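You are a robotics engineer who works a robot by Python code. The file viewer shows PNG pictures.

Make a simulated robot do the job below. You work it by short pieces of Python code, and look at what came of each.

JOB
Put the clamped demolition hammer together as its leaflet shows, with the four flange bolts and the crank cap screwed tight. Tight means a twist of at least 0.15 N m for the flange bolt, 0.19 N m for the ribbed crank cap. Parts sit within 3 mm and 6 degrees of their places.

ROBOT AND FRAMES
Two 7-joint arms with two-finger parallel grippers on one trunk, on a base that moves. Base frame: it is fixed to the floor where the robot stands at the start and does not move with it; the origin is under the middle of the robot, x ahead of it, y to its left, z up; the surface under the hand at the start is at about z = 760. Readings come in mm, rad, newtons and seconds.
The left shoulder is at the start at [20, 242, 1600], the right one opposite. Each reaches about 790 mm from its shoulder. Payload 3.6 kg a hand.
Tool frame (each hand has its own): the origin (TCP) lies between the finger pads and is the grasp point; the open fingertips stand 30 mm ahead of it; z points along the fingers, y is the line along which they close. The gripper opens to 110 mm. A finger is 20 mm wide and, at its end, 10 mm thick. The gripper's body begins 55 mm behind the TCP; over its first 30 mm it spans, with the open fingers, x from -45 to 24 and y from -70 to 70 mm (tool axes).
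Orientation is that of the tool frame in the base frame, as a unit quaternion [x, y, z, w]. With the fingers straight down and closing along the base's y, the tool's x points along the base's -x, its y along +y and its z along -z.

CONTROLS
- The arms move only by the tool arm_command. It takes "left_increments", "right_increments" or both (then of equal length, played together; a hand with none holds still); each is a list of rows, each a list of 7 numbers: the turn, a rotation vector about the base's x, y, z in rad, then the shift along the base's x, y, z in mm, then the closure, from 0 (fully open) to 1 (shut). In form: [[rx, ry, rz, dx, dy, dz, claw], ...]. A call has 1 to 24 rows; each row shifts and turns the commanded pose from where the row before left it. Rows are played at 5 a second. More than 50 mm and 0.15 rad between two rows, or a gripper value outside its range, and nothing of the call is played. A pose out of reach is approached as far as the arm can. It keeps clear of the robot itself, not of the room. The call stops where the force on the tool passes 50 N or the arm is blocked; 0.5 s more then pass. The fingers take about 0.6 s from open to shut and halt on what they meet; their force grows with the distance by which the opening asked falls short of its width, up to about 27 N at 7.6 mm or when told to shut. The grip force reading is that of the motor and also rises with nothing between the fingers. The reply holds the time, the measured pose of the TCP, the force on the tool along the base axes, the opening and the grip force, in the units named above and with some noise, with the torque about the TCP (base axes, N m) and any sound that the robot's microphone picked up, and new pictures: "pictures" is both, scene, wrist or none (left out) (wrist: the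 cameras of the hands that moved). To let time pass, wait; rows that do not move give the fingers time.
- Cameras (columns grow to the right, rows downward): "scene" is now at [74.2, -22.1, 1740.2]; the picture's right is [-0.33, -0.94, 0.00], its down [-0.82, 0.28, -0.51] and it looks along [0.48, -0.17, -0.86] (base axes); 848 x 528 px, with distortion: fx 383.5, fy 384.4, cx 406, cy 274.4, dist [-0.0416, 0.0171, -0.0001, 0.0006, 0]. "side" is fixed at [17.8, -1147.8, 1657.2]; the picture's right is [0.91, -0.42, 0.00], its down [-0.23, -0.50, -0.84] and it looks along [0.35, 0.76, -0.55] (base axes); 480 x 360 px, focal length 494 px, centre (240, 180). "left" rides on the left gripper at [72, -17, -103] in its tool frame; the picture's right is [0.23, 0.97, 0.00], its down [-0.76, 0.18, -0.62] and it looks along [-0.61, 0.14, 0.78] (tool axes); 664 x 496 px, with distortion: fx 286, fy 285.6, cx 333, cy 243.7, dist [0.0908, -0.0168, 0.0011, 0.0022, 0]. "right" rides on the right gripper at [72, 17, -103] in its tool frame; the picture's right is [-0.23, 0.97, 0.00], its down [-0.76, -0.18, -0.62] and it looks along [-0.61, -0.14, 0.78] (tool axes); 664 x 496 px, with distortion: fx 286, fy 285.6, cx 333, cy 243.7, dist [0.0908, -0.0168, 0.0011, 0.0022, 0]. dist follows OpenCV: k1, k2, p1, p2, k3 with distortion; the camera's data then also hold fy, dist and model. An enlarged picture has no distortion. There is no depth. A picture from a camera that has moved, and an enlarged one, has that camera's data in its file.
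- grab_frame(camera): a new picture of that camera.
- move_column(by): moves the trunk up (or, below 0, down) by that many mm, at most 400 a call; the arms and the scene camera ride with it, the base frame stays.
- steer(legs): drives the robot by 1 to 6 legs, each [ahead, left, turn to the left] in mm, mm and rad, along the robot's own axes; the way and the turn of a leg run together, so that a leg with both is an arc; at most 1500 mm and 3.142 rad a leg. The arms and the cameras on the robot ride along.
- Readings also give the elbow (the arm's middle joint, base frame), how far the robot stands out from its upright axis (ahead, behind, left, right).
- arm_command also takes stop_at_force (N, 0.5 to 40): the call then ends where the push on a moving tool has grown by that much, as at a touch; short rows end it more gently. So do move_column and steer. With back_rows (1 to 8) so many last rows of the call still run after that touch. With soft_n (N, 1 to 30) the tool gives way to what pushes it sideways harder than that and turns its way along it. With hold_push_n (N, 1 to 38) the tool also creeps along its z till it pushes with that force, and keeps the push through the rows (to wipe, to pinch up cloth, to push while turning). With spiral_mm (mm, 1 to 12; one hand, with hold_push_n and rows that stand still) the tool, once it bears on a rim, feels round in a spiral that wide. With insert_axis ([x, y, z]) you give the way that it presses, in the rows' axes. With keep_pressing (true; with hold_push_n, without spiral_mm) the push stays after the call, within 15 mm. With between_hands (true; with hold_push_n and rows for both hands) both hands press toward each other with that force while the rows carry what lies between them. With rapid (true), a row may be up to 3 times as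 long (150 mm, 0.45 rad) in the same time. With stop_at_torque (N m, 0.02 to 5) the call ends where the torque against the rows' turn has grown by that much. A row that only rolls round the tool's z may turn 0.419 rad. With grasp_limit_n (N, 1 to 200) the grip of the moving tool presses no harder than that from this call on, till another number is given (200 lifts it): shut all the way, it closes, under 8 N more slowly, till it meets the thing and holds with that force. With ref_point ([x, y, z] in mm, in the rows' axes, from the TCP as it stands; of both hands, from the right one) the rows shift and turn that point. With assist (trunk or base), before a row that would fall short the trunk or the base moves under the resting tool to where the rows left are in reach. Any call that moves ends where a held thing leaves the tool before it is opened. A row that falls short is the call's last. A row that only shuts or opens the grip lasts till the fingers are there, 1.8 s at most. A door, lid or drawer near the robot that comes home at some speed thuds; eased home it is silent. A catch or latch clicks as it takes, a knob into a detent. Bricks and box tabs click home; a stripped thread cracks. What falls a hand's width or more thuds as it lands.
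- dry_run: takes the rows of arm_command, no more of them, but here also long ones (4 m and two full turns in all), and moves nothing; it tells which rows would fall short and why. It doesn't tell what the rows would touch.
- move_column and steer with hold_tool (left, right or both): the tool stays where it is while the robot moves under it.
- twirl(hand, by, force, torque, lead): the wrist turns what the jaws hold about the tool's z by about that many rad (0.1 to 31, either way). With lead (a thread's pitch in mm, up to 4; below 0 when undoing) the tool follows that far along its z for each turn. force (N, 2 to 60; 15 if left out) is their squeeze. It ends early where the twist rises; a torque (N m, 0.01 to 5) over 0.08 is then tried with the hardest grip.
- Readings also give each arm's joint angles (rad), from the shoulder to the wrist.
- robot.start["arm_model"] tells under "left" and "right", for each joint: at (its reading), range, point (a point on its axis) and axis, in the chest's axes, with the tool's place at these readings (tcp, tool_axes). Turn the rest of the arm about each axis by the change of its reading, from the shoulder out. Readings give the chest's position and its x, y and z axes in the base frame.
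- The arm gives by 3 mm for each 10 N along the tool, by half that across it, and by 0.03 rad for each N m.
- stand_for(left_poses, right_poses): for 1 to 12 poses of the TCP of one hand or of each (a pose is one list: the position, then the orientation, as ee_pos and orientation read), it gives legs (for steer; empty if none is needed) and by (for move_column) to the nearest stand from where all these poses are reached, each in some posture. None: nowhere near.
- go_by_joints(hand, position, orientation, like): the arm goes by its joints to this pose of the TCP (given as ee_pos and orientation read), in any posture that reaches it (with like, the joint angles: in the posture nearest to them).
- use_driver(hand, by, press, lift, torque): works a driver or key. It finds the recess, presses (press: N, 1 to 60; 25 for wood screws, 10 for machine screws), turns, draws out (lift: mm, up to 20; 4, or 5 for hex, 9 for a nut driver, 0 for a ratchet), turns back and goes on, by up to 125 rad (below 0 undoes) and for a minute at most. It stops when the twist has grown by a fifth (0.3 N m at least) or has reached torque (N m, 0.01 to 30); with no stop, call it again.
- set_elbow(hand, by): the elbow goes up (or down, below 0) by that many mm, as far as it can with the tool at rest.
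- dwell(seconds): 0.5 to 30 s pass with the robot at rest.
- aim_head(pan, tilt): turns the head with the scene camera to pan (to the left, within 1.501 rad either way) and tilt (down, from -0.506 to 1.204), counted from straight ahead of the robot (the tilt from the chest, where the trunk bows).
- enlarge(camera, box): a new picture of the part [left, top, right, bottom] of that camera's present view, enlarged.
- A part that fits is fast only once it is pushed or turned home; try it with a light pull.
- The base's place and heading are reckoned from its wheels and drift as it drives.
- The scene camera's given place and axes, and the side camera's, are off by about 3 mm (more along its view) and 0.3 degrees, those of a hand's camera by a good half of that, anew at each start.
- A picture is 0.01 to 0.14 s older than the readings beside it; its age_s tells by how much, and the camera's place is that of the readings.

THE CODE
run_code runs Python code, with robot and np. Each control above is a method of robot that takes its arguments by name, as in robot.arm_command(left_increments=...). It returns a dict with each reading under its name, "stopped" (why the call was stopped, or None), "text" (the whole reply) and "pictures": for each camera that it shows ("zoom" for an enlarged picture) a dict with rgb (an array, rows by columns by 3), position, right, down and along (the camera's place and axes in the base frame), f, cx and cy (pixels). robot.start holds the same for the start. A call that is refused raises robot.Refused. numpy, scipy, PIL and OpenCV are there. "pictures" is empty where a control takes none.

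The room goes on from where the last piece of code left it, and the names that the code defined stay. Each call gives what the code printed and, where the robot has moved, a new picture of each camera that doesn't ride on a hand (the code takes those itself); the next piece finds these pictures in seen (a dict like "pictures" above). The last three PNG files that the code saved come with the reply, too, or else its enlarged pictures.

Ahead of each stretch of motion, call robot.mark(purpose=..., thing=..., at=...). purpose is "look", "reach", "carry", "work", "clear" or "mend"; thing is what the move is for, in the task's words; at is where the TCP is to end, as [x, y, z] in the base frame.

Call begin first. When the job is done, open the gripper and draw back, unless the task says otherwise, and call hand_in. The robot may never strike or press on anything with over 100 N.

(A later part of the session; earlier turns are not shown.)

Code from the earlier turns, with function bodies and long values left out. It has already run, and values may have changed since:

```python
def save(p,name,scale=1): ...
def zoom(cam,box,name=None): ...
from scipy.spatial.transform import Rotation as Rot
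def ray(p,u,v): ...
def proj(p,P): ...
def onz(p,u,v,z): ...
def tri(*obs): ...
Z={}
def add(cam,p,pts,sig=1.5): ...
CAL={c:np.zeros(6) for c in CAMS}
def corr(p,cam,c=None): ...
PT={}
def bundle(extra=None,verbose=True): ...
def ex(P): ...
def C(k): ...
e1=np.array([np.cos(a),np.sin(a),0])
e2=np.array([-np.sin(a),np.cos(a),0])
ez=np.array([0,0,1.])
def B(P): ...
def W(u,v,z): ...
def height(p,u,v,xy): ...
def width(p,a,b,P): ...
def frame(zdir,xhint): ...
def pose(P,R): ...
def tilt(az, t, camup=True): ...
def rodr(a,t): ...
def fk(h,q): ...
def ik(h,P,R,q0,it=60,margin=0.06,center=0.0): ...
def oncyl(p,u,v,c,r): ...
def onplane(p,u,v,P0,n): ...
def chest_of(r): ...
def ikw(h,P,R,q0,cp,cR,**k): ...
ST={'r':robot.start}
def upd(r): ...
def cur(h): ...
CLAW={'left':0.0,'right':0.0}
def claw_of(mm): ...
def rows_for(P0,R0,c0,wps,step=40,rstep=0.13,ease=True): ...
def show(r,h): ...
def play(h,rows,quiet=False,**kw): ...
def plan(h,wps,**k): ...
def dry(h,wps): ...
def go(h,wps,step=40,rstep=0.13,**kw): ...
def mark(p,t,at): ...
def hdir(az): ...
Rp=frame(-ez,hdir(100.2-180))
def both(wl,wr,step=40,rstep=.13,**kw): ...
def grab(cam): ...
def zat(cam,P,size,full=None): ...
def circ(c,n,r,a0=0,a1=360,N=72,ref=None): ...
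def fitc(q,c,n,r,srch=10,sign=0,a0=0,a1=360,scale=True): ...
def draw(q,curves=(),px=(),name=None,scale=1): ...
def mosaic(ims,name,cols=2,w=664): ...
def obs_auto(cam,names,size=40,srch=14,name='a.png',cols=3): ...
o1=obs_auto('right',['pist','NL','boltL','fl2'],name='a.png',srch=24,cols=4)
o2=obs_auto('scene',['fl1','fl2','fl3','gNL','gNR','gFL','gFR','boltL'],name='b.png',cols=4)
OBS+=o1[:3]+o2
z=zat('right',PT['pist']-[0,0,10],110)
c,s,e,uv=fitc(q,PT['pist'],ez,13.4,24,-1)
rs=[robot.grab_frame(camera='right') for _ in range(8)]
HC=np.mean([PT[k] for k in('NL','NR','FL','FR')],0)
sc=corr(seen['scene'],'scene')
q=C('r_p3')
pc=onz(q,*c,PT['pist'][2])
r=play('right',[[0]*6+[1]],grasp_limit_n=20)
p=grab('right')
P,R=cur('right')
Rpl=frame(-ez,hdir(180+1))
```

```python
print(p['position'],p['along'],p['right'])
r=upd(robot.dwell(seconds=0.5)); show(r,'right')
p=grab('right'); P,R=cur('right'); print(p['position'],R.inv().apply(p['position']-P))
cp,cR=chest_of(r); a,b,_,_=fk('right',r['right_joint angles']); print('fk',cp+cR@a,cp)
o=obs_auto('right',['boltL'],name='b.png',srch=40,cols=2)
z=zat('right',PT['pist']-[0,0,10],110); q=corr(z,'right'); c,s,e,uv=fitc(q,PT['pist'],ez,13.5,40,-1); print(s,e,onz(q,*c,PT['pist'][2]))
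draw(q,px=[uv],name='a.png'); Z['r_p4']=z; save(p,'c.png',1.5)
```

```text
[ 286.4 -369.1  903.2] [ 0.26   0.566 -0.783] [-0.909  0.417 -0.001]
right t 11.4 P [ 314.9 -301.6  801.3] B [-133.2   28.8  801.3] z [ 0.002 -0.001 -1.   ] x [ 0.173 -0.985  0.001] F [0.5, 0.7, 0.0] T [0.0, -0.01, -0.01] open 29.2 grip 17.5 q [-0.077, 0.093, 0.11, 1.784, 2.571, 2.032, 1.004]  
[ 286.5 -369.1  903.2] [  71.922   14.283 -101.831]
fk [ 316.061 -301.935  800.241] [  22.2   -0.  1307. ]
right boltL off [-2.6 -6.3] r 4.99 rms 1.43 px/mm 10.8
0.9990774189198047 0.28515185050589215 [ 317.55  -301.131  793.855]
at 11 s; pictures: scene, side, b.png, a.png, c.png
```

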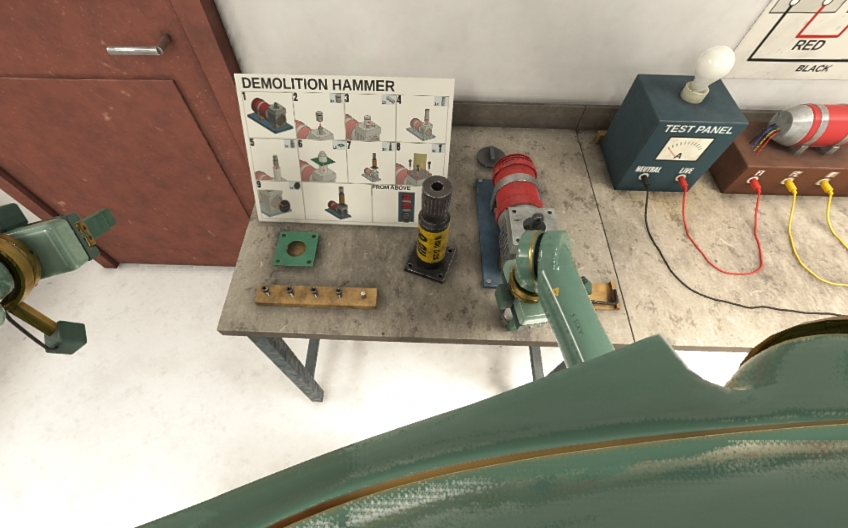

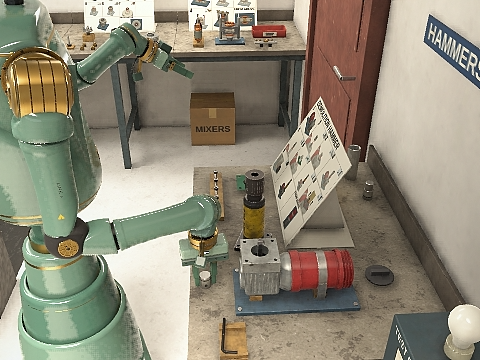

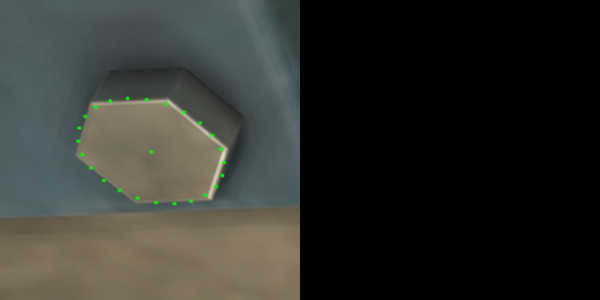

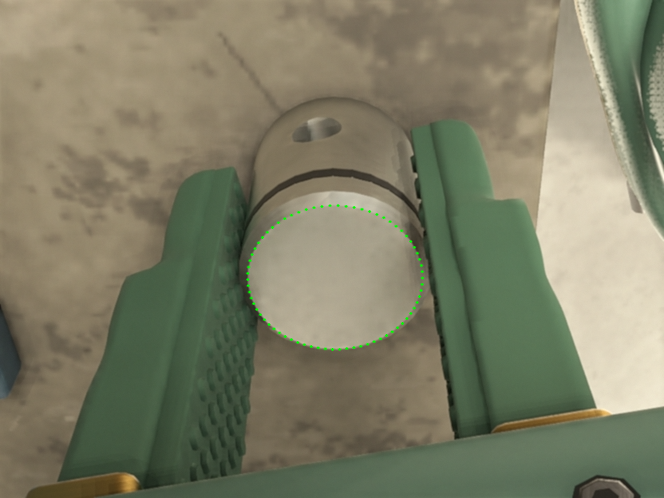

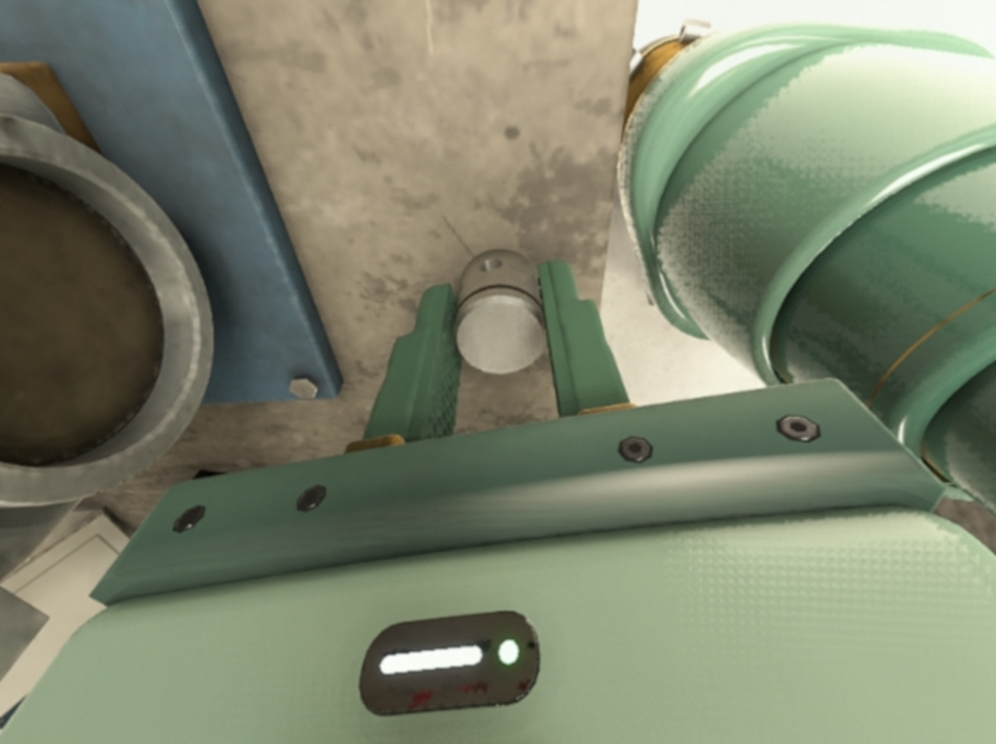

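```python
MNT={}
for h,s_ in(('left',-1),('right',1)):
    al=np.array([-0.607,-0.1417*s_,0.782]); al/=np.linalg.norm(al); ri=np.cross(ez,al)*-1; ri/=np.linalg.norm(ri)
    if ri[1]<0: ri=-ri
    MNT[h]=(np.array([72,16.8*s_,-103]),np.stack([ri,np.cross(al,ri),al],1)); print(MNT[h][1].T)
def tcp_of(p,h):
    M=np.stack([p['right'],p['down'],p['along']],1); R=Rot.from_matrix(M@MNT[h][1].T); return np.array(p['position'])-R.apply(MNT[h][0]),R
LOG=[]
def cur(h):
    P,R=tcp_of(grab(h),h); r=ST['r']; Rr=Rot.from_quat(r[h+'_orientation'])
    LOG.append((h,r['t'],R.inv().apply(np.array(r[h+'_ee_pos'])-P),(R.inv()*Rr).as_rotvec())); return P,R
P,R=cur('right'); print(P,LOG[-1])
q=C('r_p4'); pc=onz(q,*c,PT['pist'][2]); hole,haz=oncyl(q,317,129,pc,15); print(pc,hole,haz)
pist_t=R.inv().apply(pc-P); hole_t=R.inv().apply(hdir(haz)); print('piston top in tool',pist_t,'hole az in tool',np.degrees(np.arctan2(hole_t[1],hole_t[0])))
OBS+=o
Rpl=Rot.from_rotvec(ez*np.radians(180-haz-360))*R; Rpl=frame(-ez,Rpl.as_matrix()[:,0])
tgt=W(0,0,975)-Rpl.apply(pist_t); print(tgt,B(tgt))
mark('carry','piston',tgt)
r=go('right',[(W(-126,29,900),Rp,1),(W(-85,18,975),frame(-ez,hdir(-125)),1),(tgt,Rpl,1)])
z=zat('right',W(0,0,925),150); Z['r_p5']=z; save(z,'a.png'); z=zat('side',W(0,0,930),130); Z['d_p5']=z; save(z,'b.png',1.5)
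```

```text
[[ 0.227  0.974 -0.   ]
 [-0.762  0.178 -0.623]
 [-0.607  0.142  0.782]]
[[-0.227  0.974 -0.   ]
 [-0.762 -0.178 -0.623]
 [-0.607 -0.142  0.782]]
[ 317.352 -302.014  800.133] ('right', 11.4, array([ 0.084,  2.485, -1.169]), array([ 0.001,  0.   , -0.001]))
[ 317.55  -301.131  793.855] [ 314.1 -315.7  771.3] -82.0
piston top in tool [-0.911 -0.014  6.276] hole az in tool 1.9002123610264918
[ 427.528 -376.653  981.276] [ -0.9  -0.  981.3]
right t 15.4 P [ 428.057 -375.316  982.921] B [ -0.9   1.4 982.9] z [-0.001  0.001 -1.   ] x [-0.999 -0.037  0.001] F [0.1, -0.5, -0.9] T [-0.04, 0.0, 0.02] open 29.2 grip 17.3 q [0.408, 0.515, -0.024, 1.758, 2.396, 2.878, 2.295]  
   | right joints allow a turn about the tool's z of: [0.698, -5.585]
at 15 s; pictures: scene, side, a.png, b.png
```

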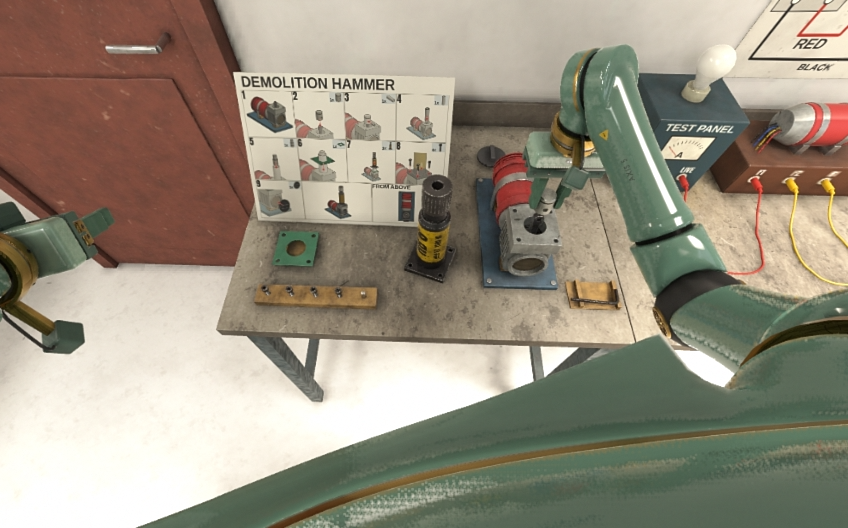

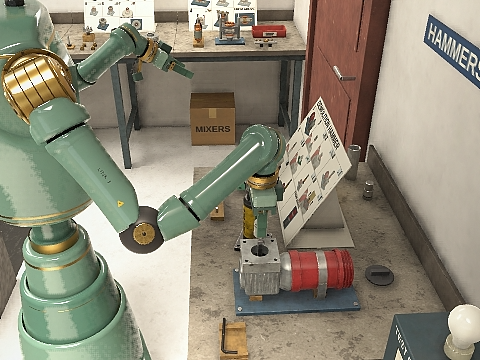

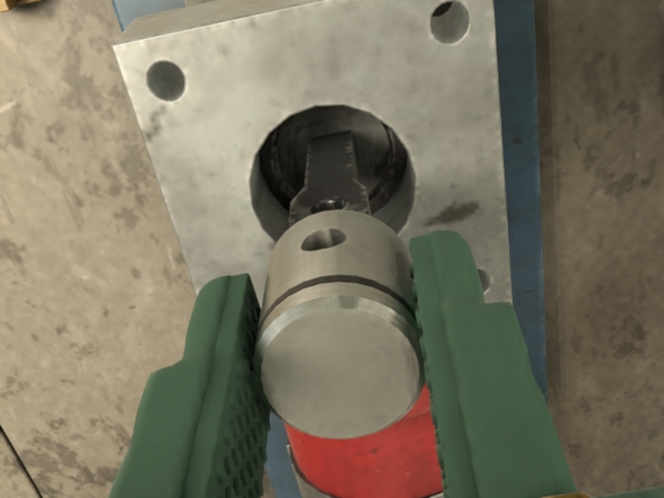

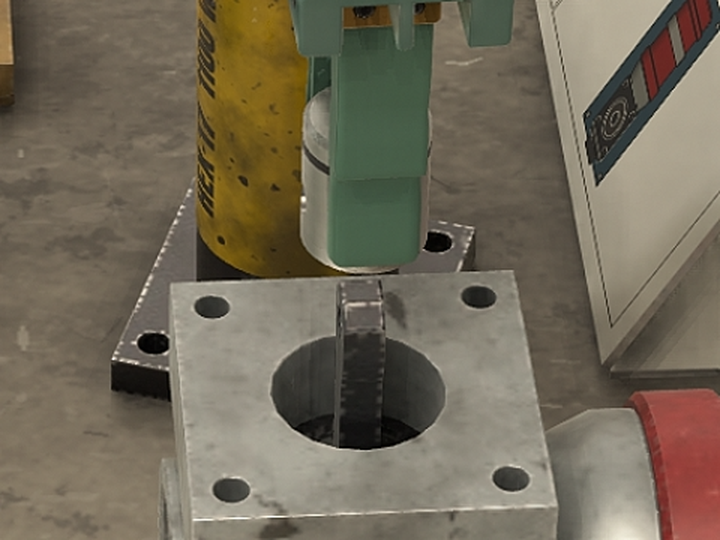

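```python
o1=obs_auto('right',['NL','NR'],name='a.png',srch=24,cols=4)
o2=obs_auto('scene',['NL','NR','FL','FR','boltL','boltR'],name='b.png',cols=6)
o3=obs_auto('side',['NL','NR','FL','FR'],name='b.png',cols=6)
OBS+=o1+o2+o3; bundle(ex,False)
HC=np.mean([PT[k] for k in('NL','NR','FL','FR')],0); print(HC,CAL['right'],[B(PT[k]) for k in('NL','NR','FL','FR')])
P,R=cur('right'); q=C('r_p5'); top=P+R.apply(pist_t); c,s,e,uv=fitc(q,top,ez,13.5,24,-1); top=onz(q,*c,top[2]); print('top',B(top),s,e,oncyl(q,323,239,top,15))
ims=[]
for cam,sz in(('right',110),('side',100),('scene',130)):
    z=zat(cam,W(0,0,940),sz); q=corr(z,cam)
    ims.append(draw(q,[circ(top,ez,13.5,N=36),circ(top-35*ez,ez,15,N=36),circ(HC,ez,20.7,N=36),circ(W(-5,0,915),e1,3.9,N=12)]))
mosaic(ims,'a.png',2)
```

```text
right NL off [0.1 6.2] r 4.4 rms 0.86 px/mm 10.8
right NR off [-2.7  2.3] r 4.59 rms 0.76 px/mm 10.3
scene NL off [0.7 0.1] r 4.24 rms 0.21 px/mm 3.6
scene NR off [0.3 0.6] r 4.25 rms 0.23 px/mm 3.6
scene FL off [1.4 1.1] r 4.18 rms 0.22 px/mm 3.4
scene FR off [1.2 0.9] r 3.96 rms 0.43 px/mm 3.5
scene boltL off [0.9 0.4] r 4.98 rms 0.67 px/mm 3.2
scene boltR off [-0.1  0.3] r 4.97 rms 0.61 px/mm 3.2
side NL off [-0.3 -0.4] r 4.27 rms 0.22 px/mm 2.7
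side NR off [-0.8 -0.5] r 4.27 rms 0.27 px/mm 2.8
side FL off [-0.9 -0.1] r 4.23 rms 0.21 px/mm 2.7
side FR off [-0.6 -0.6] r 4.25 rms 0.24 px/mm 2.9
rms 0.2550362500364425
[ 428.411 -377.263  892.666] [ 0.003  0.002 -0.001 -0.165 -1.305 -2.152] [array([-33. ,  33.2, 892.6]), array([-33.1, -33.2, 892.7]), array([ 33.1,  33.2, 892.6]), array([ 33. , -33.2, 892.7])]
top [ -0.2   1.7 976.6] 0.9976834940428138 0.4650815077585965 (array([ 414.8, -370.4,  954. ]), np.float64(-179.3))
at 15 s; pictures: b.png, a.png
```

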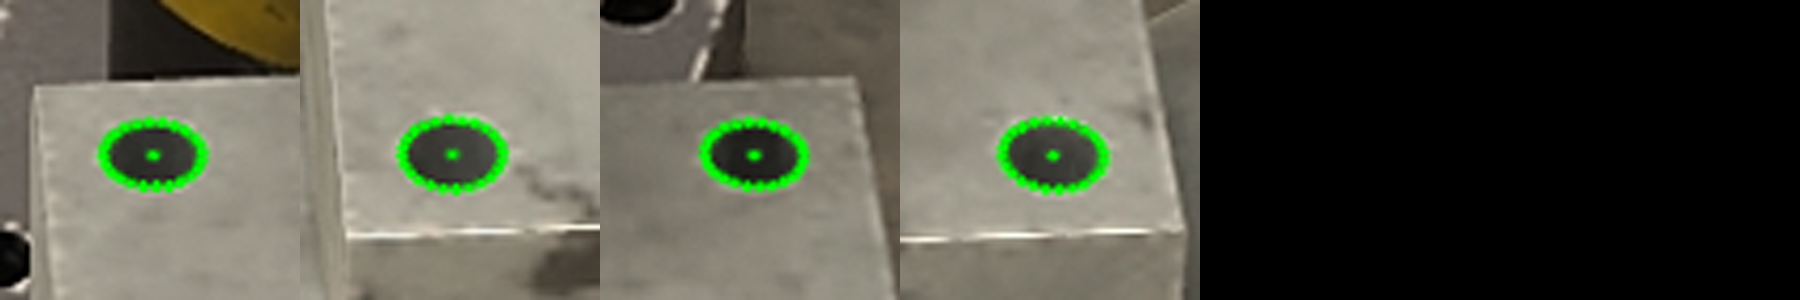

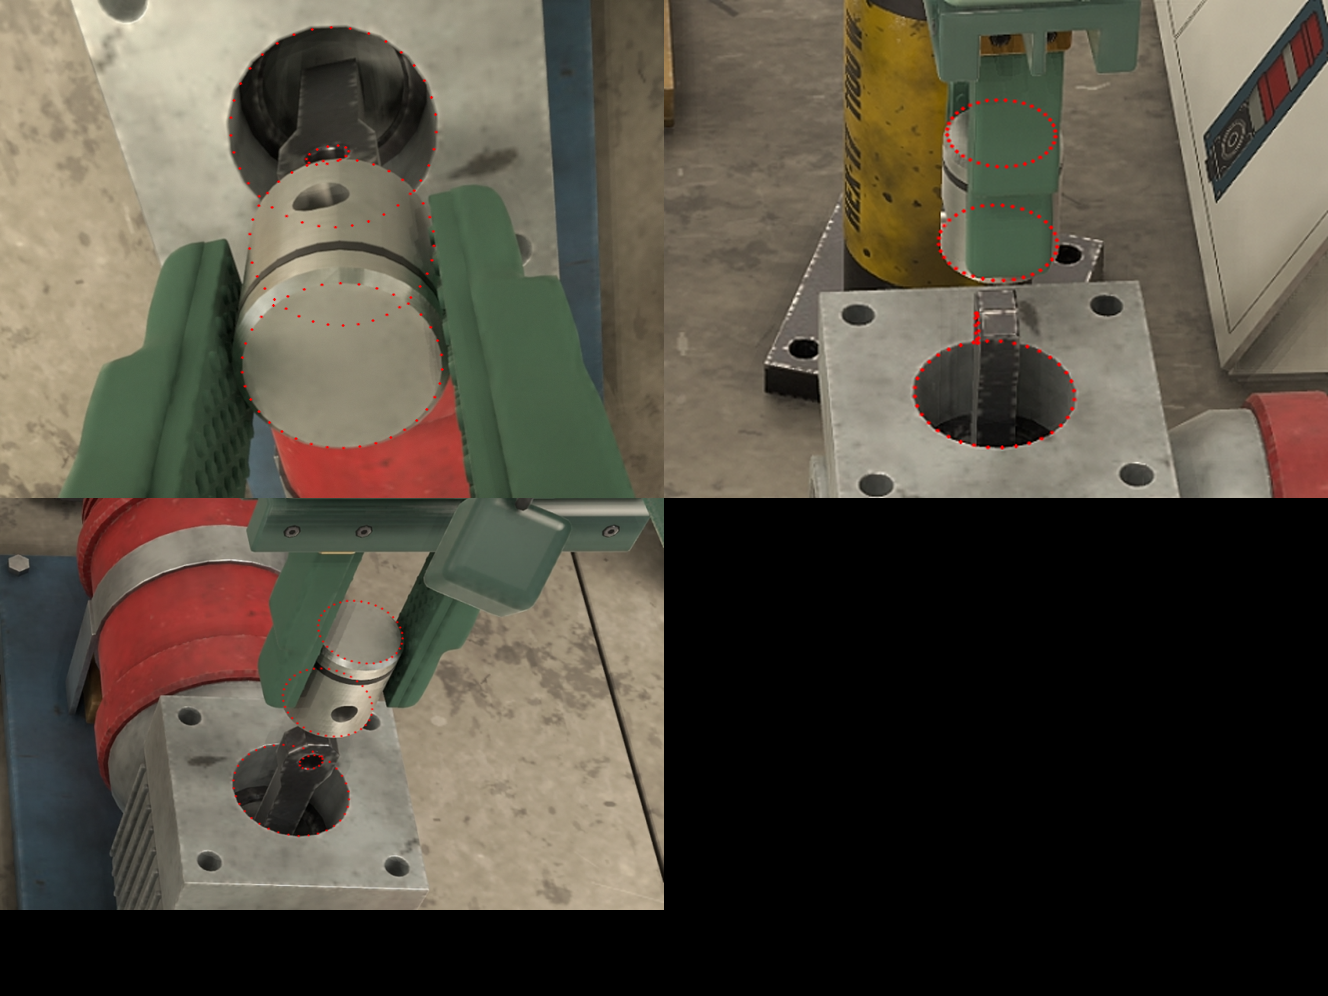

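```python
P,R=cur('right'); pist_t=R.inv().apply(top-P); print(pist_t)
Rpl=frame(-ez,(Rot.from_rotvec(ez*np.radians(-0.5))*R).as_matrix()[:,0])
mark('carry','piston',W(0,0,937.5)-Rpl.apply(pist_t))
r=go('right',[(W(0,0,963)-Rpl.apply(pist_t),Rpl,1,3)])
P,R=cur('right'); top=P+R.apply(pist_t); print('top',B(top))
d=W(0,0,top[2])-top
rows=[[0,0,0,d[0],d[1],-1,1]]+[[0,0,0,0,0,-3,1]]*7+[[0,0,0,0,0,-1,1]]*6
r=play('right',rows,stop_at_force=4)
P,R=cur('right'); top=P+R.apply(pist_t); print('top',B(top))
def look(P,curves=(),cams=(('right',110),('side',100),('scene',130)),name='a.png'):
    ims=[]
    for cam,sz in cams:
        z=zat(cam,P,sz); Z['last_'+cam]=z; ims.append(draw(corr(z,cam),curves))
    mosaic(ims,name,2)
look(W(0,0,920),[circ(top,ez,13.5,N=36),circ(W(-15,0,915),e1,3.9,N=12)])
```

```text
[-0.869 -0.063  6.276]
right t 16.5 P [ 427.36  -376.688  969.306] B [ -1.2   0.2 969.3] z [-0.001  0.002 -1.   ] x [-1.    -0.03   0.001] F [0.5, 0.7, -0.4] T [0.01, -0.01, -0.02] open 29.2 grip 18.1 q [0.387, 0.464, 0.017, 1.735, 2.375, 2.822, 2.292]  
   | right joints allow a turn about the tool's z of: [0.698, -5.76]
top [ -0.3   0.1 963. ]
right t 18.0 P [ 427.386 -377.294  962.184] B [ -0.9  -0.4 962.2] z [-0.004  0.002 -1.   ] x [-1.    -0.029  0.004] F [-1.6, 0.7, 0.6] T [0.05, 0.04, -0.01] open 29.2 grip 18.1 q [0.379, 0.438, 0.038, 1.723, 2.365, 2.796, 2.286] STOP stopped in row 5 (right hand): the force on the tool changed by as much as was asked; the commanded pose now lies on the row's line, as far along as the tool got
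   | right joints allow a turn about the tool's z of: [0.698, -5.76] / stopped in row 5 (right hand): the force on the tool changed by as much as was asked; the commanded pose now lies on the row's line, as far along as the tool got
top [ -0.1  -0.4 955.9]
at 18 s; pictures: scene, side, a.png
```

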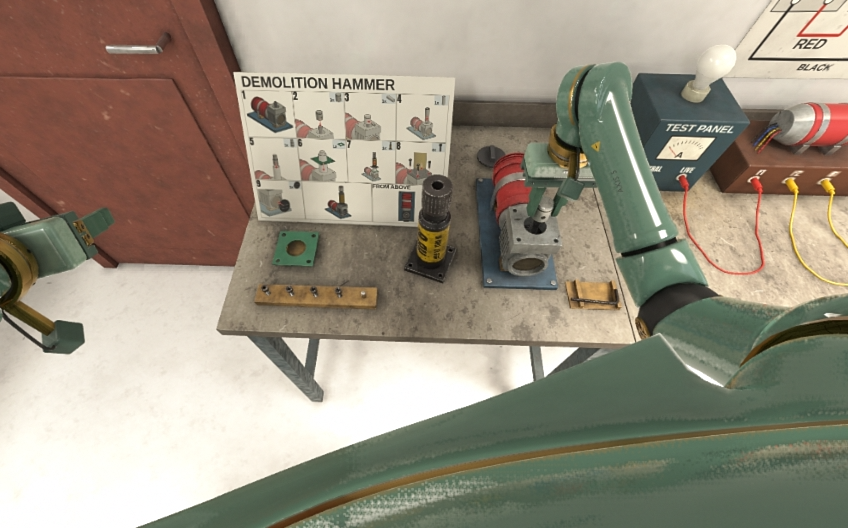

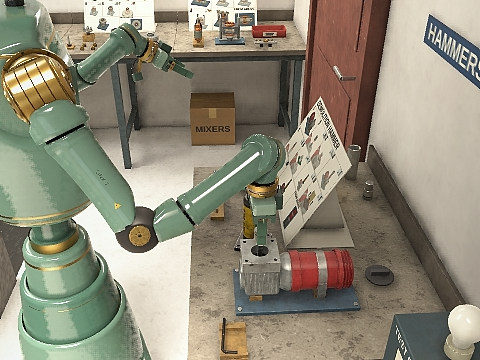

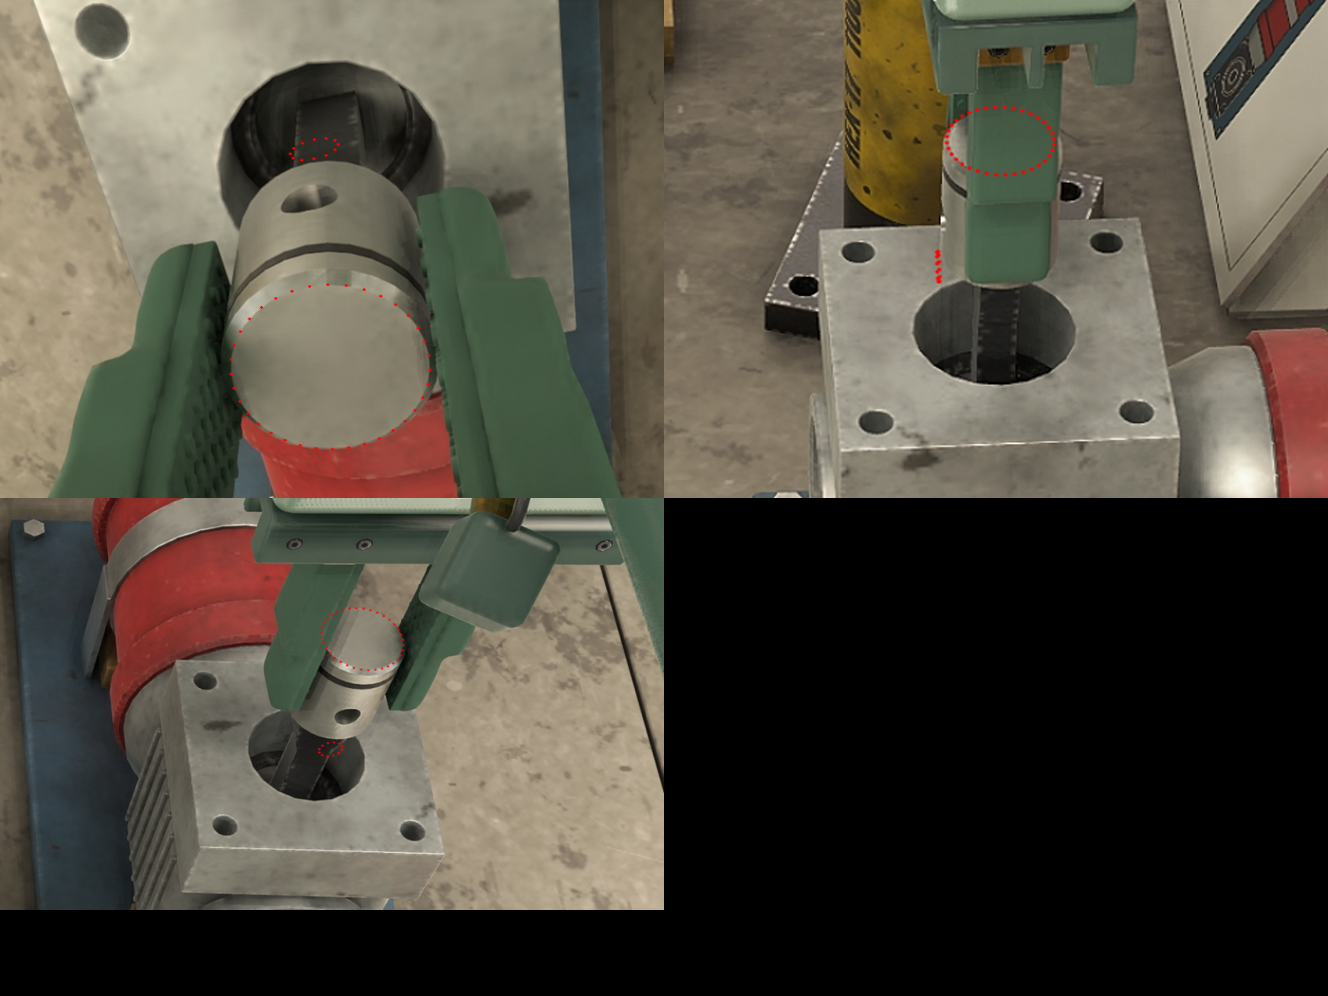

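```python
d=-0.3*e1+0.3*e2
mark('work','piston',W(0,0,937.5)-Rpl.apply(pist_t))
rows=[[0,0,0,d[0],d[1],0,1]]+[[0,0,0,0,0,-1.5,1]]*14
r=play('right',rows,stop_at_force=6)
P,R=cur('right'); top=P+R.apply(pist_t); print('top',B(top))
look(W(0,0,920),[circ(top,ez,13.5,N=36),circ(W(-15,0,915),e1,3.9,N=12)])
```

```text
right t 19.4 P [ 427.827 -376.142  961.786] B [ -1.    0.8 961.8] z [-0.001  0.002 -1.   ] x [-1.    -0.029  0.001] F [-1.5, 0.1, 0.1] T [-0.03, 0.01, 0.02] open 29.2 grip 17.8 q [0.379, 0.435, 0.04, 1.723, 2.36, 2.794, 2.285] STOP stopped in row 5 (right hand): the force on the tool changed by as much as was asked; the commanded pose now lies on the row's line, as far along as the tool got
   | right joints allow a turn about the tool's z of: [0.698, -5.76] / stopped in row 5 (right hand): the force on the tool changed by as much as was asked; the commanded pose now lies on the row's line, as far along as the tool got
top [ -0.1   0.8 955.5]
at 19 s; pictures: scene, side, a.png
```

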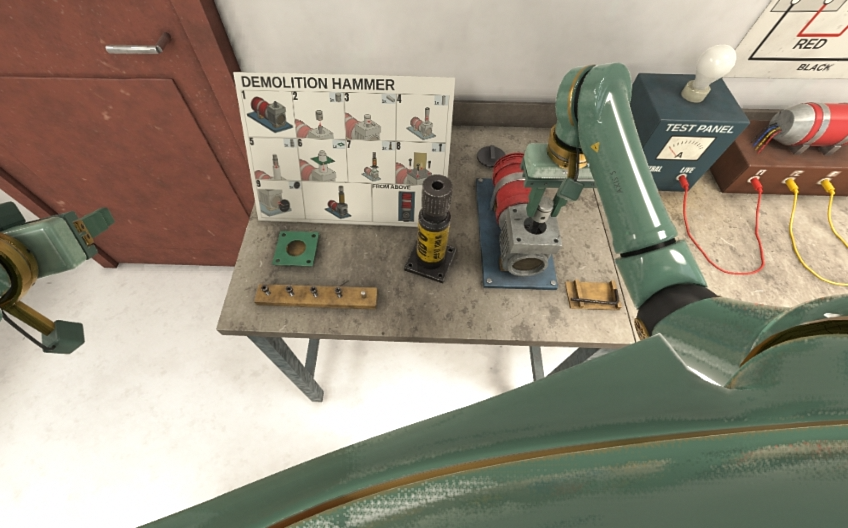

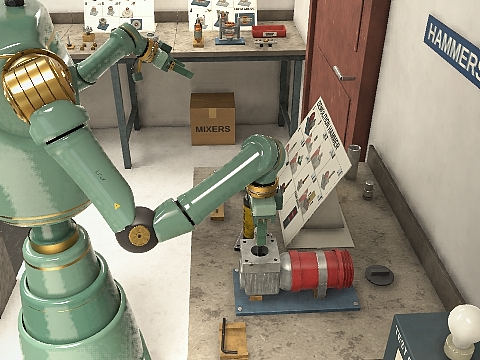

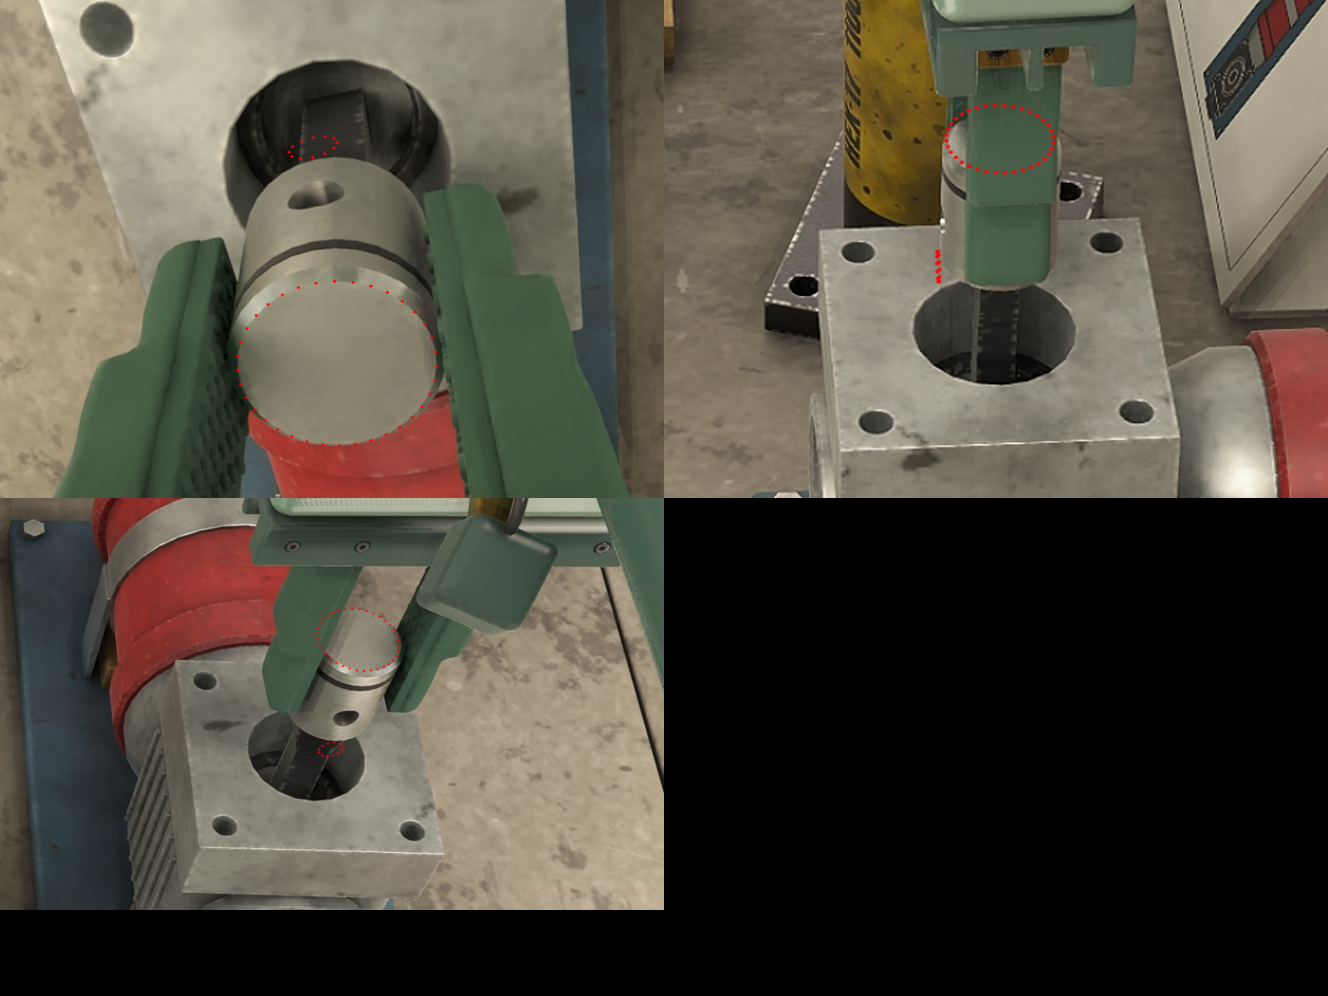

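```python
r=play('right',[[0]*6+[1]]*3,hold_push_n=8,spiral_mm=2,grasp_limit_n=200)
P,R=cur('right'); top=P+R.apply(pist_t); print('top',B(top))
look(W(0,0,920),[circ(top,ez,13.5,N=36),circ(W(-15,0,915),e1,3.9,N=12)])
```

```text
right t 27.6 P [ 427.408 -375.892  944.383] B [ -1.4   0.9 944.4] z [ 0.005 -0.013 -1.   ] x [-1.    -0.008 -0.005] F [-3.2, -3.1, 2.7] T [-0.05, 0.15, 0.05] open 29.3 grip 26.5 q [0.363, 0.353, 0.091, 1.698, 2.297, 2.726, 2.285] STOP stopped in row 3 (right hand): it sank and bears again, or is held from two sides; the commanded pose is now the measured one
   | right joints allow a turn about the tool's z of: [1.222, -5.76] / the right tool went since the first touch: [0.4, 1.0, 0.0] / stopped in row 3 (right hand): it sank and bears again, or is held from two sides; the commanded pose is now the measured one
top [ -0.5   0.8 938.1]
at 28 s; pictures: scene, side, a.png
```

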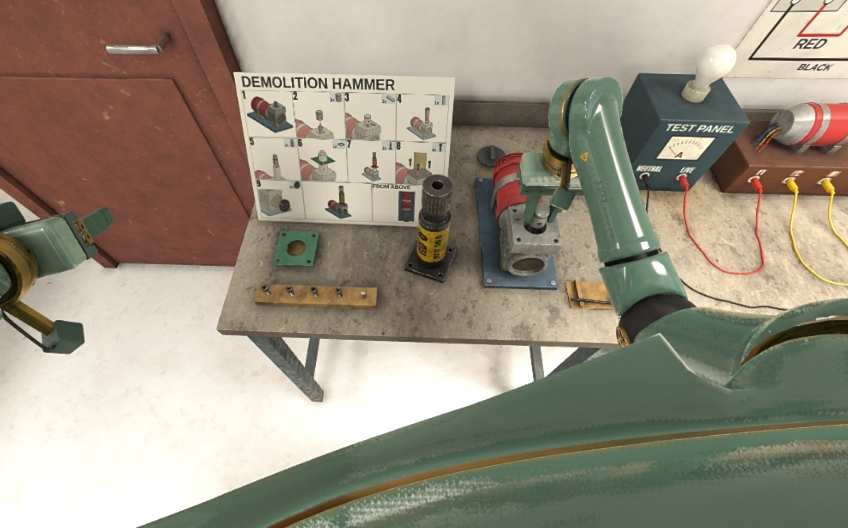

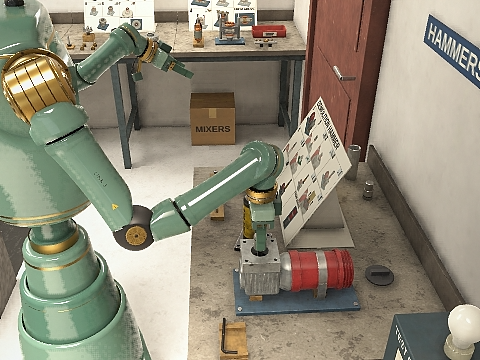

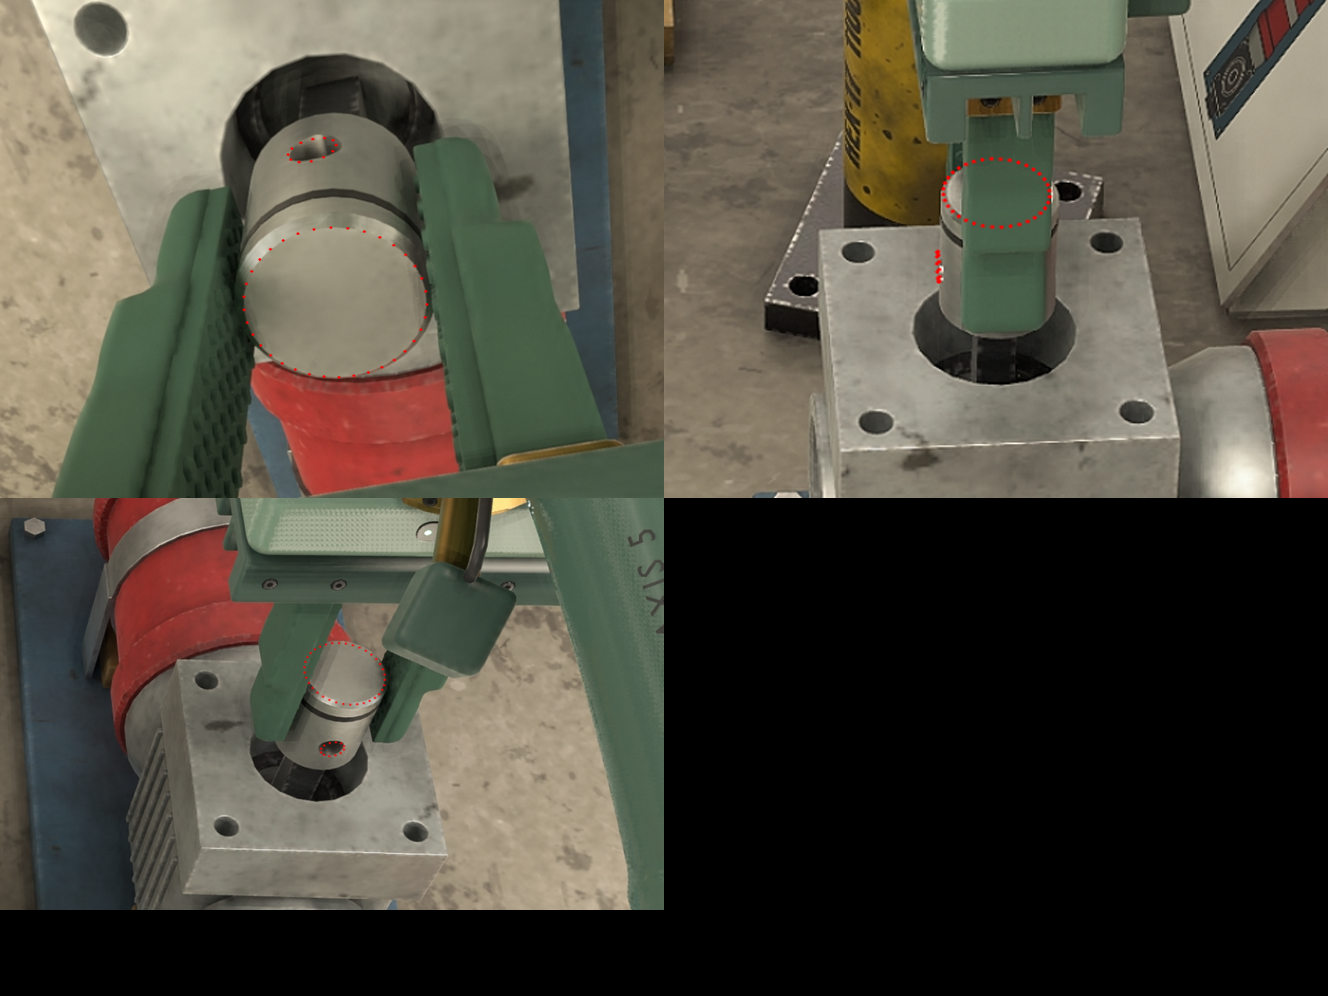

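```python
def sim(h,wps,q0=None,cp=None,cR=None,start=None,every=4,center=0.0):
    r=ST['r']; q=np.array(r[h+'_joint angles']) if q0 is None else q0
    if cp is None: cp,cR=chest_of(r)
    P,R=start or cur(h); rows=rows_for(P,R,0,wps,step=25,rstep=.1,ease=False); out=[]
    for i,w in enumerate(rows):
        P=P+w[3:6]; R=Rot.from_rotvec(w[:3])*R; q,e=ikw(h,P,R,q,cp,cR,center=center); el=cp+cR@fk(h,q)[2][3]; out.append((q,e,el))
        if every and (i%every==0 or i==len(rows)-1): print(i,B(P),q.round(2),'el',B(el).round(),'ERR %.3f'%e if e>5e-3 else '')
    return out
print(B(PT['pin']))
pinB=B(PT['pin'])
Rins=tilt(0,90)
for az in(180,135,90,45,0):
    Rpin=frame(-ez,hdir(az)); 
    wps=[(W(0,0,985),None,1),(W(-125,80,975),Rpl,1),(W(pinB[0],pinB[1],812),Rpin,1),(W(pinB[0],pinB[1],880),Rpin,1),(W(-130,120,940),tilt(0,45),1),(W(-90,0,915),Rins,1)]
    print('az',az)
    try: dry('right',wps)
    except Exception as e: print(e)
_=sim('right',wps)
```

```text
[-95.  314.6 788.5]
az 180
15 right hand would fall short: row 4, 5, 6, 7, 8, 9, 10, 11, 12, 13 (row 4: the arm would meet the robot's body; short by 61.0 mm and 0.0 rad; another posture of the arm reaches the last pose; with assist the robot looks for a place from which the rows are in reach)
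az 135
13 right hand would fall short: row 3, 4, 5, 6, 7, 8, 9, 10, 11, 12, 13 (row 3: the arm would meet the robot's body; short by 19.0 mm and 0.052 rad; another posture of the arm reaches the last pose; with assist the robot looks for a place from which the rows are in reach)
az 90
13 right hand would fall short: row 4, 5, 6, 7, 8, 9, 10, 11, 12, 13 (row 4: the arm would meet the robot's body; short by 51.0 mm and 0.297 rad; another posture of the arm reaches the last pose; with assist the robot looks for a place from which the rows are in reach)
az 45
13 right hand would fall short: row 3, 4, 5, 6, 7, 8, 9, 10, 11, 12, 13 (row 3: joint 6, 7 at its end (1 is at the shoulder); short by 39.0 mm and 0.332 rad; another posture of the arm reaches the last pose; with assist the robot looks for a place from which the rows are in reach)
az 0
14 every row is in reach
0 [ -0.6   0.4 969.2] [ 0.39  0.47 -0.01  1.73  2.4   2.8   2.35] el [-248. -104. 1051.] 
4 [-70.1  44.8 979.4] [ 0.31  0.6  -0.22  2.02  2.62  2.8   2.73] el [-262. -141. 1058.] 
8 [-123.7   90.2  967.9] [ 0.28  0.58 -0.39  2.15  2.64  2.76  2.83] el [-271. -134. 1049.] 
12 [-119.9  120.1  947.1] [ 0.34  0.53 -0.5   2.06  2.73  2.6   2.6 ] el [-263. -114. 1045.] 
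16 [-116.   150.   926.4] [ 0.39  0.48 -0.6   1.95  2.8   2.46  2.34] el [-255.  -93. 1043.] 
20 [-112.2  179.9  905.6] [ 0.42  0.4  -0.65  1.83  2.8   2.37  2.  ] el [-254.  -66. 1037.] 
24 [-108.4  209.8  884.8] [ 0.45  0.3  -0.68  1.7   2.8   2.28  1.65] el [-255.  -36. 1032.] 
28 [-104.6  239.7  864. ] [ 0.48  0.21 -0.69  1.55  2.8   2.17  1.29] el [-257.   -5. 1030.] 
32 [-100.7  269.6  843.2] [ 0.51  0.1  -0.69  1.38  2.8   2.06  0.92] el [-260.   28. 1032.] 
36 [-96.9 299.5 822.5] [ 0.54 -0.01 -0.66  1.18  2.8   1.92  0.56] el [-264.   64. 1038.] 
40 [-95.  314.6 861.3] [ 0.6  -0.01 -0.7   1.25  2.78  2.07  0.34] el [-250.   70. 1048.] 
44 [-108.6  238.8  903.4] [ 0.45  0.29 -0.83  1.82  2.57  2.19  0.44] el [-260.  -29. 1029.] 
48 [-125.4  145.3  932.2] [ 0.21  0.58 -0.88  2.22  2.27  2.05  0.62] el [-299. -136. 1037.] 
52 [-115.3   75.8  930.8] [-0.01  0.79 -0.91  2.21  1.94  1.7   1.04] el [-333. -206. 1067.] 
56 [-95.1  15.2 918.2] [-0.1   0.86 -0.92  1.94  1.46  1.6   1.52] el [-346. -227. 1082.] 
57 [-90.  -0. 915.] [-0.11  0.85 -0.92  1.84  1.33  1.62  1.62] el [-348. -227. 1082.]
at 28 s; pictures: scene, side
```

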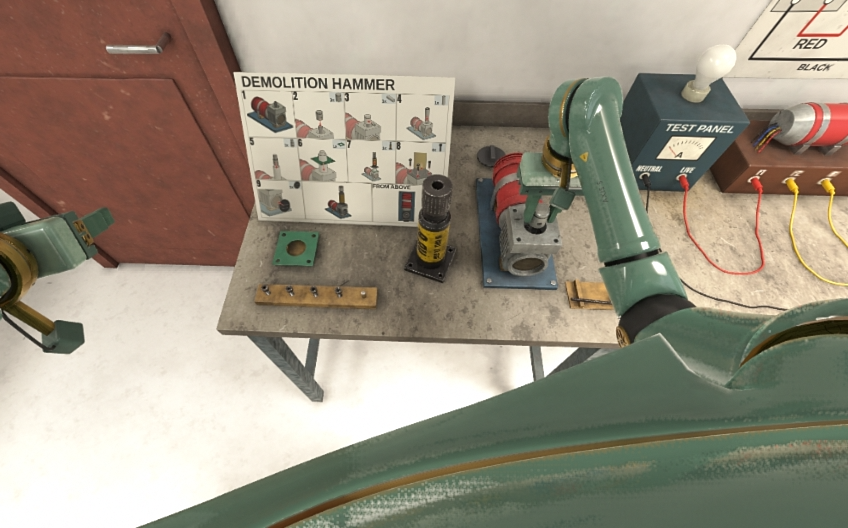

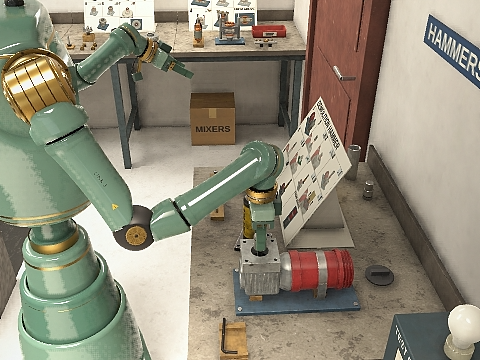

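```python
def boxpts(lo,hi,s=8):
    g=[np.linspace(a,b,max(2,int(np.ceil((b-a)/s))+1)) for a,b in zip(lo,hi)]; P=np.stack(np.meshgrid(*g),-1).reshape(-1,3)
    return P[((np.abs(P-lo)<1e-6)|(np.abs(P-hi)<1e-6)).any(1)]
def handpts(h,op):
    s_=1 if h=='right' else -1; o=op/2; parts={}
    f=np.concatenate([boxpts([-10,o,12],[10,o+10,30],4),boxpts([-12,o,-40],[12,o+17,12],6),boxpts([-14,o,-55],[14,o+20,-38],7)])
    parts['fing']=(np.concatenate([f,f*[1,-1,1]]),0)
    parts['body']=(np.concatenate([boxpts([-45,-70,-85],[24,70,-55]),boxpts([-45,-66,-120],[32,66,-85]),circ([0,0,-135],[0,0,1],48,N=24,ref=[1,0,0])]),0)
    parts['cam']=(np.array([[80,18.7*s_,-113.],[65,15*s_,-125]]),np.array([24,14]))
    parts['wrist']=(np.array([[0,0,-165.],[0,0,-190]]),np.array([52,60]))
    return parts
def sd_box(P,lo,hi):
    q=np.abs(P-(np.array(lo)+hi)/2)-(np.array(hi)-lo)/2; return np.linalg.norm(np.maximum(q,0),axis=1)+np.minimum(q.max(1),0)
def sd_cyl(P,u,v,r,z0,z1):
    q=np.stack([np.hypot(P[:,0]-u,P[:,1]-v)-r,np.abs(P[:,2]-(z0+z1)/2)-(z1-z0)/2],1); return np.linalg.norm(np.maximum(q,0),axis=1)+np.minimum(q.max(1),0)
def sd_leaf(P):
    a=np.array([89,0,764.]); d=np.array([151,0,260.]); L=np.linalg.norm(d); d/=L; n=np.array([d[2],0,-d[0]]); Q=P-a
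    return np.minimum(sd_box(np.stack([Q@d,Q[:,1],Q@n],1),[0,150,-2],[L,571,4]),np.minimum(sd_box(P,[89,150,755],[262,571,765]),sd_box(P,[170,200,755],[255,520,900])))
def barrel_at(u,v,z): return lambda P: np.minimum.reduce([sd_cyl(P,u,v,29,z,z+160),sd_cyl(P,u,v,24.3,z,z+227),sd_cyl(P,u,v,60,z,z+11) if v else sd_box(P,[-43,-43,z],[43,43,z+11])])
ENV=dict(table=lambda P:sd_box(P,[-169,-1500,725],[455,597,759.5]),wall=lambda P:np.minimum(452-P[:,0],sd_box(P,[433,-1500,700],[460,597,842])),
 house=lambda P:np.minimum(sd_box(P,[-43,-43,785],[43,43,893]),sd_box(P,[-49,-36,795],[-40,36,868])),motor=lambda P:sd_box(P,[43,-48,770],[240,48,882]),plate=lambda P:sd_box(P,[-62,-76,755],[246,76,774]),
 leaf=sd_leaf,barrel=barrel_at(2,183,759.5),rack=lambda P:sd_box(P,[-114,290,755],[-76,530,774]),bolts=lambda P:np.minimum.reduce([sd_cyl(P,-95,v,7,770,797.5) for v in(362.5,410.5,458.5,506.5)]),
 gasket=lambda P:sd_box(P,[-29,426,755],[59,514,774.5]),piston=lambda P:sd_cyl(P,0,0,15,890,938),cyl=lambda P:sd_cyl(P,357,501,20.5,755,876),striker=lambda P:sd_cyl(P,379,382,15,755,817),
 key=lambda P:sd_box(P,[-102,-202,755],[-36,-90,780]),panel=lambda P:sd_box(P,[195,-440,755],[400,-235,1060]),cap=lambda P:sd_cyl(P,312,32,37,755,784))
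def toB(P): return np.stack([(P-[HC[0],HC[1],0])@e1,(P-[HC[0],HC[1],0])@e2,P[:,2]],1)
def clear(h,P,R,op,q=None,cp=None,cR=None,skip=(),held=None):
    parts={k:(P+R.apply(a),r) for k,(a,r) in handpts(h,op).items()}
    if held is not None: parts['held']=(P+R.apply(held),0)
    if q is not None:
        J=cp+fk(h,q)[2]@cR.T; parts['fore']=(np.linspace(J[4],J[5],10),45); parts['elbow']=(np.linspace(J[3],J[4],3),55); parts['upper']=(np.linspace(J[1],J[3],8),58)
    out=[]
    for k,(a,r) in parts.items():
        b=toB(a)
        for n,f in ENV.items():
            if n in skip or (k,n) in skip: continue
            out.append((float((f(b)-r).min()),k,n))
    return sorted(out)
def check(h,wps,op=None,skip=(),held=None,q0=None,cp=None,cR=None,start=None,lim=40,verbose=False):
    r=ST['r']; q=np.array(r[h+'_joint angles']) if q0 is None else q0
    if cp is None: cp,cR=chest_of(r)
    P,R=start or cur(h); rows=rows_for(P,R,CLAW[h],wps,step=20,rstep=.1,ease=False); worst={}; emax=0
    for i,w in enumerate(rows):
        P=P+w[3:6]; R=Rot.from_rotvec(w[:3])*R; q,e=ikw(h,P,R,q,cp,cR); emax=max(emax,e)
        if verbose and i%4==0: print(i,B(P),q.round(2),'el',B(cp+cR@fk(h,q)[2][3]).round(),'ERR %.3f'%e if e>5e-3 else '')
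        for d,k,n in clear(h,P,R,op if op is not None else 110*(1-w[6]),q,cp,cR,skip,held):
            if d<lim and d<worst.get((k,n),(1e9,))[0]: worst[(k,n)]=(round(d,1),B(P).round().tolist())
    print('ik err %.3f'%emax,'q',q.round(2)); 
    for k,v in sorted(worst.items(),key=lambda x:x[1][0])[:8]: print('  ',k,v)
    return q
Rpin=frame(-ez,hdir(0))
wps=[(W(-1,1,982),Rpl,claw_of(44)),(W(-130,60,965),frame(-ez,hdir(-130)),claw_of(44)),(W(-150,220,900),frame(-ez,hdir(-70)),claw_of(30)),(W(pinB[0],pinB[1],845),Rpin,claw_of(30))]
check('right',wps,skip=[('fing','piston')]); dry('right',wps)
P,R=cur('right'); z=zat('side',P+[0,0,90],330); draw(corr(z,'side'),[P+R.apply(a) for a,r in handpts('right',29).values()],name='a.png',scale=2);
```

```text
ik err 0.001 q [ 0.59 -0.02 -0.7   1.2   2.8   1.99  0.37]
   ('cam', 'barrel') (21.3, [-117.0, 277.0, 867.0])
   ('fing', 'bolts') (23.7, [-95.0, 315.0, 845.0])
9 every row is in reach
at 28 s; pictures: scene, side, a.png
```

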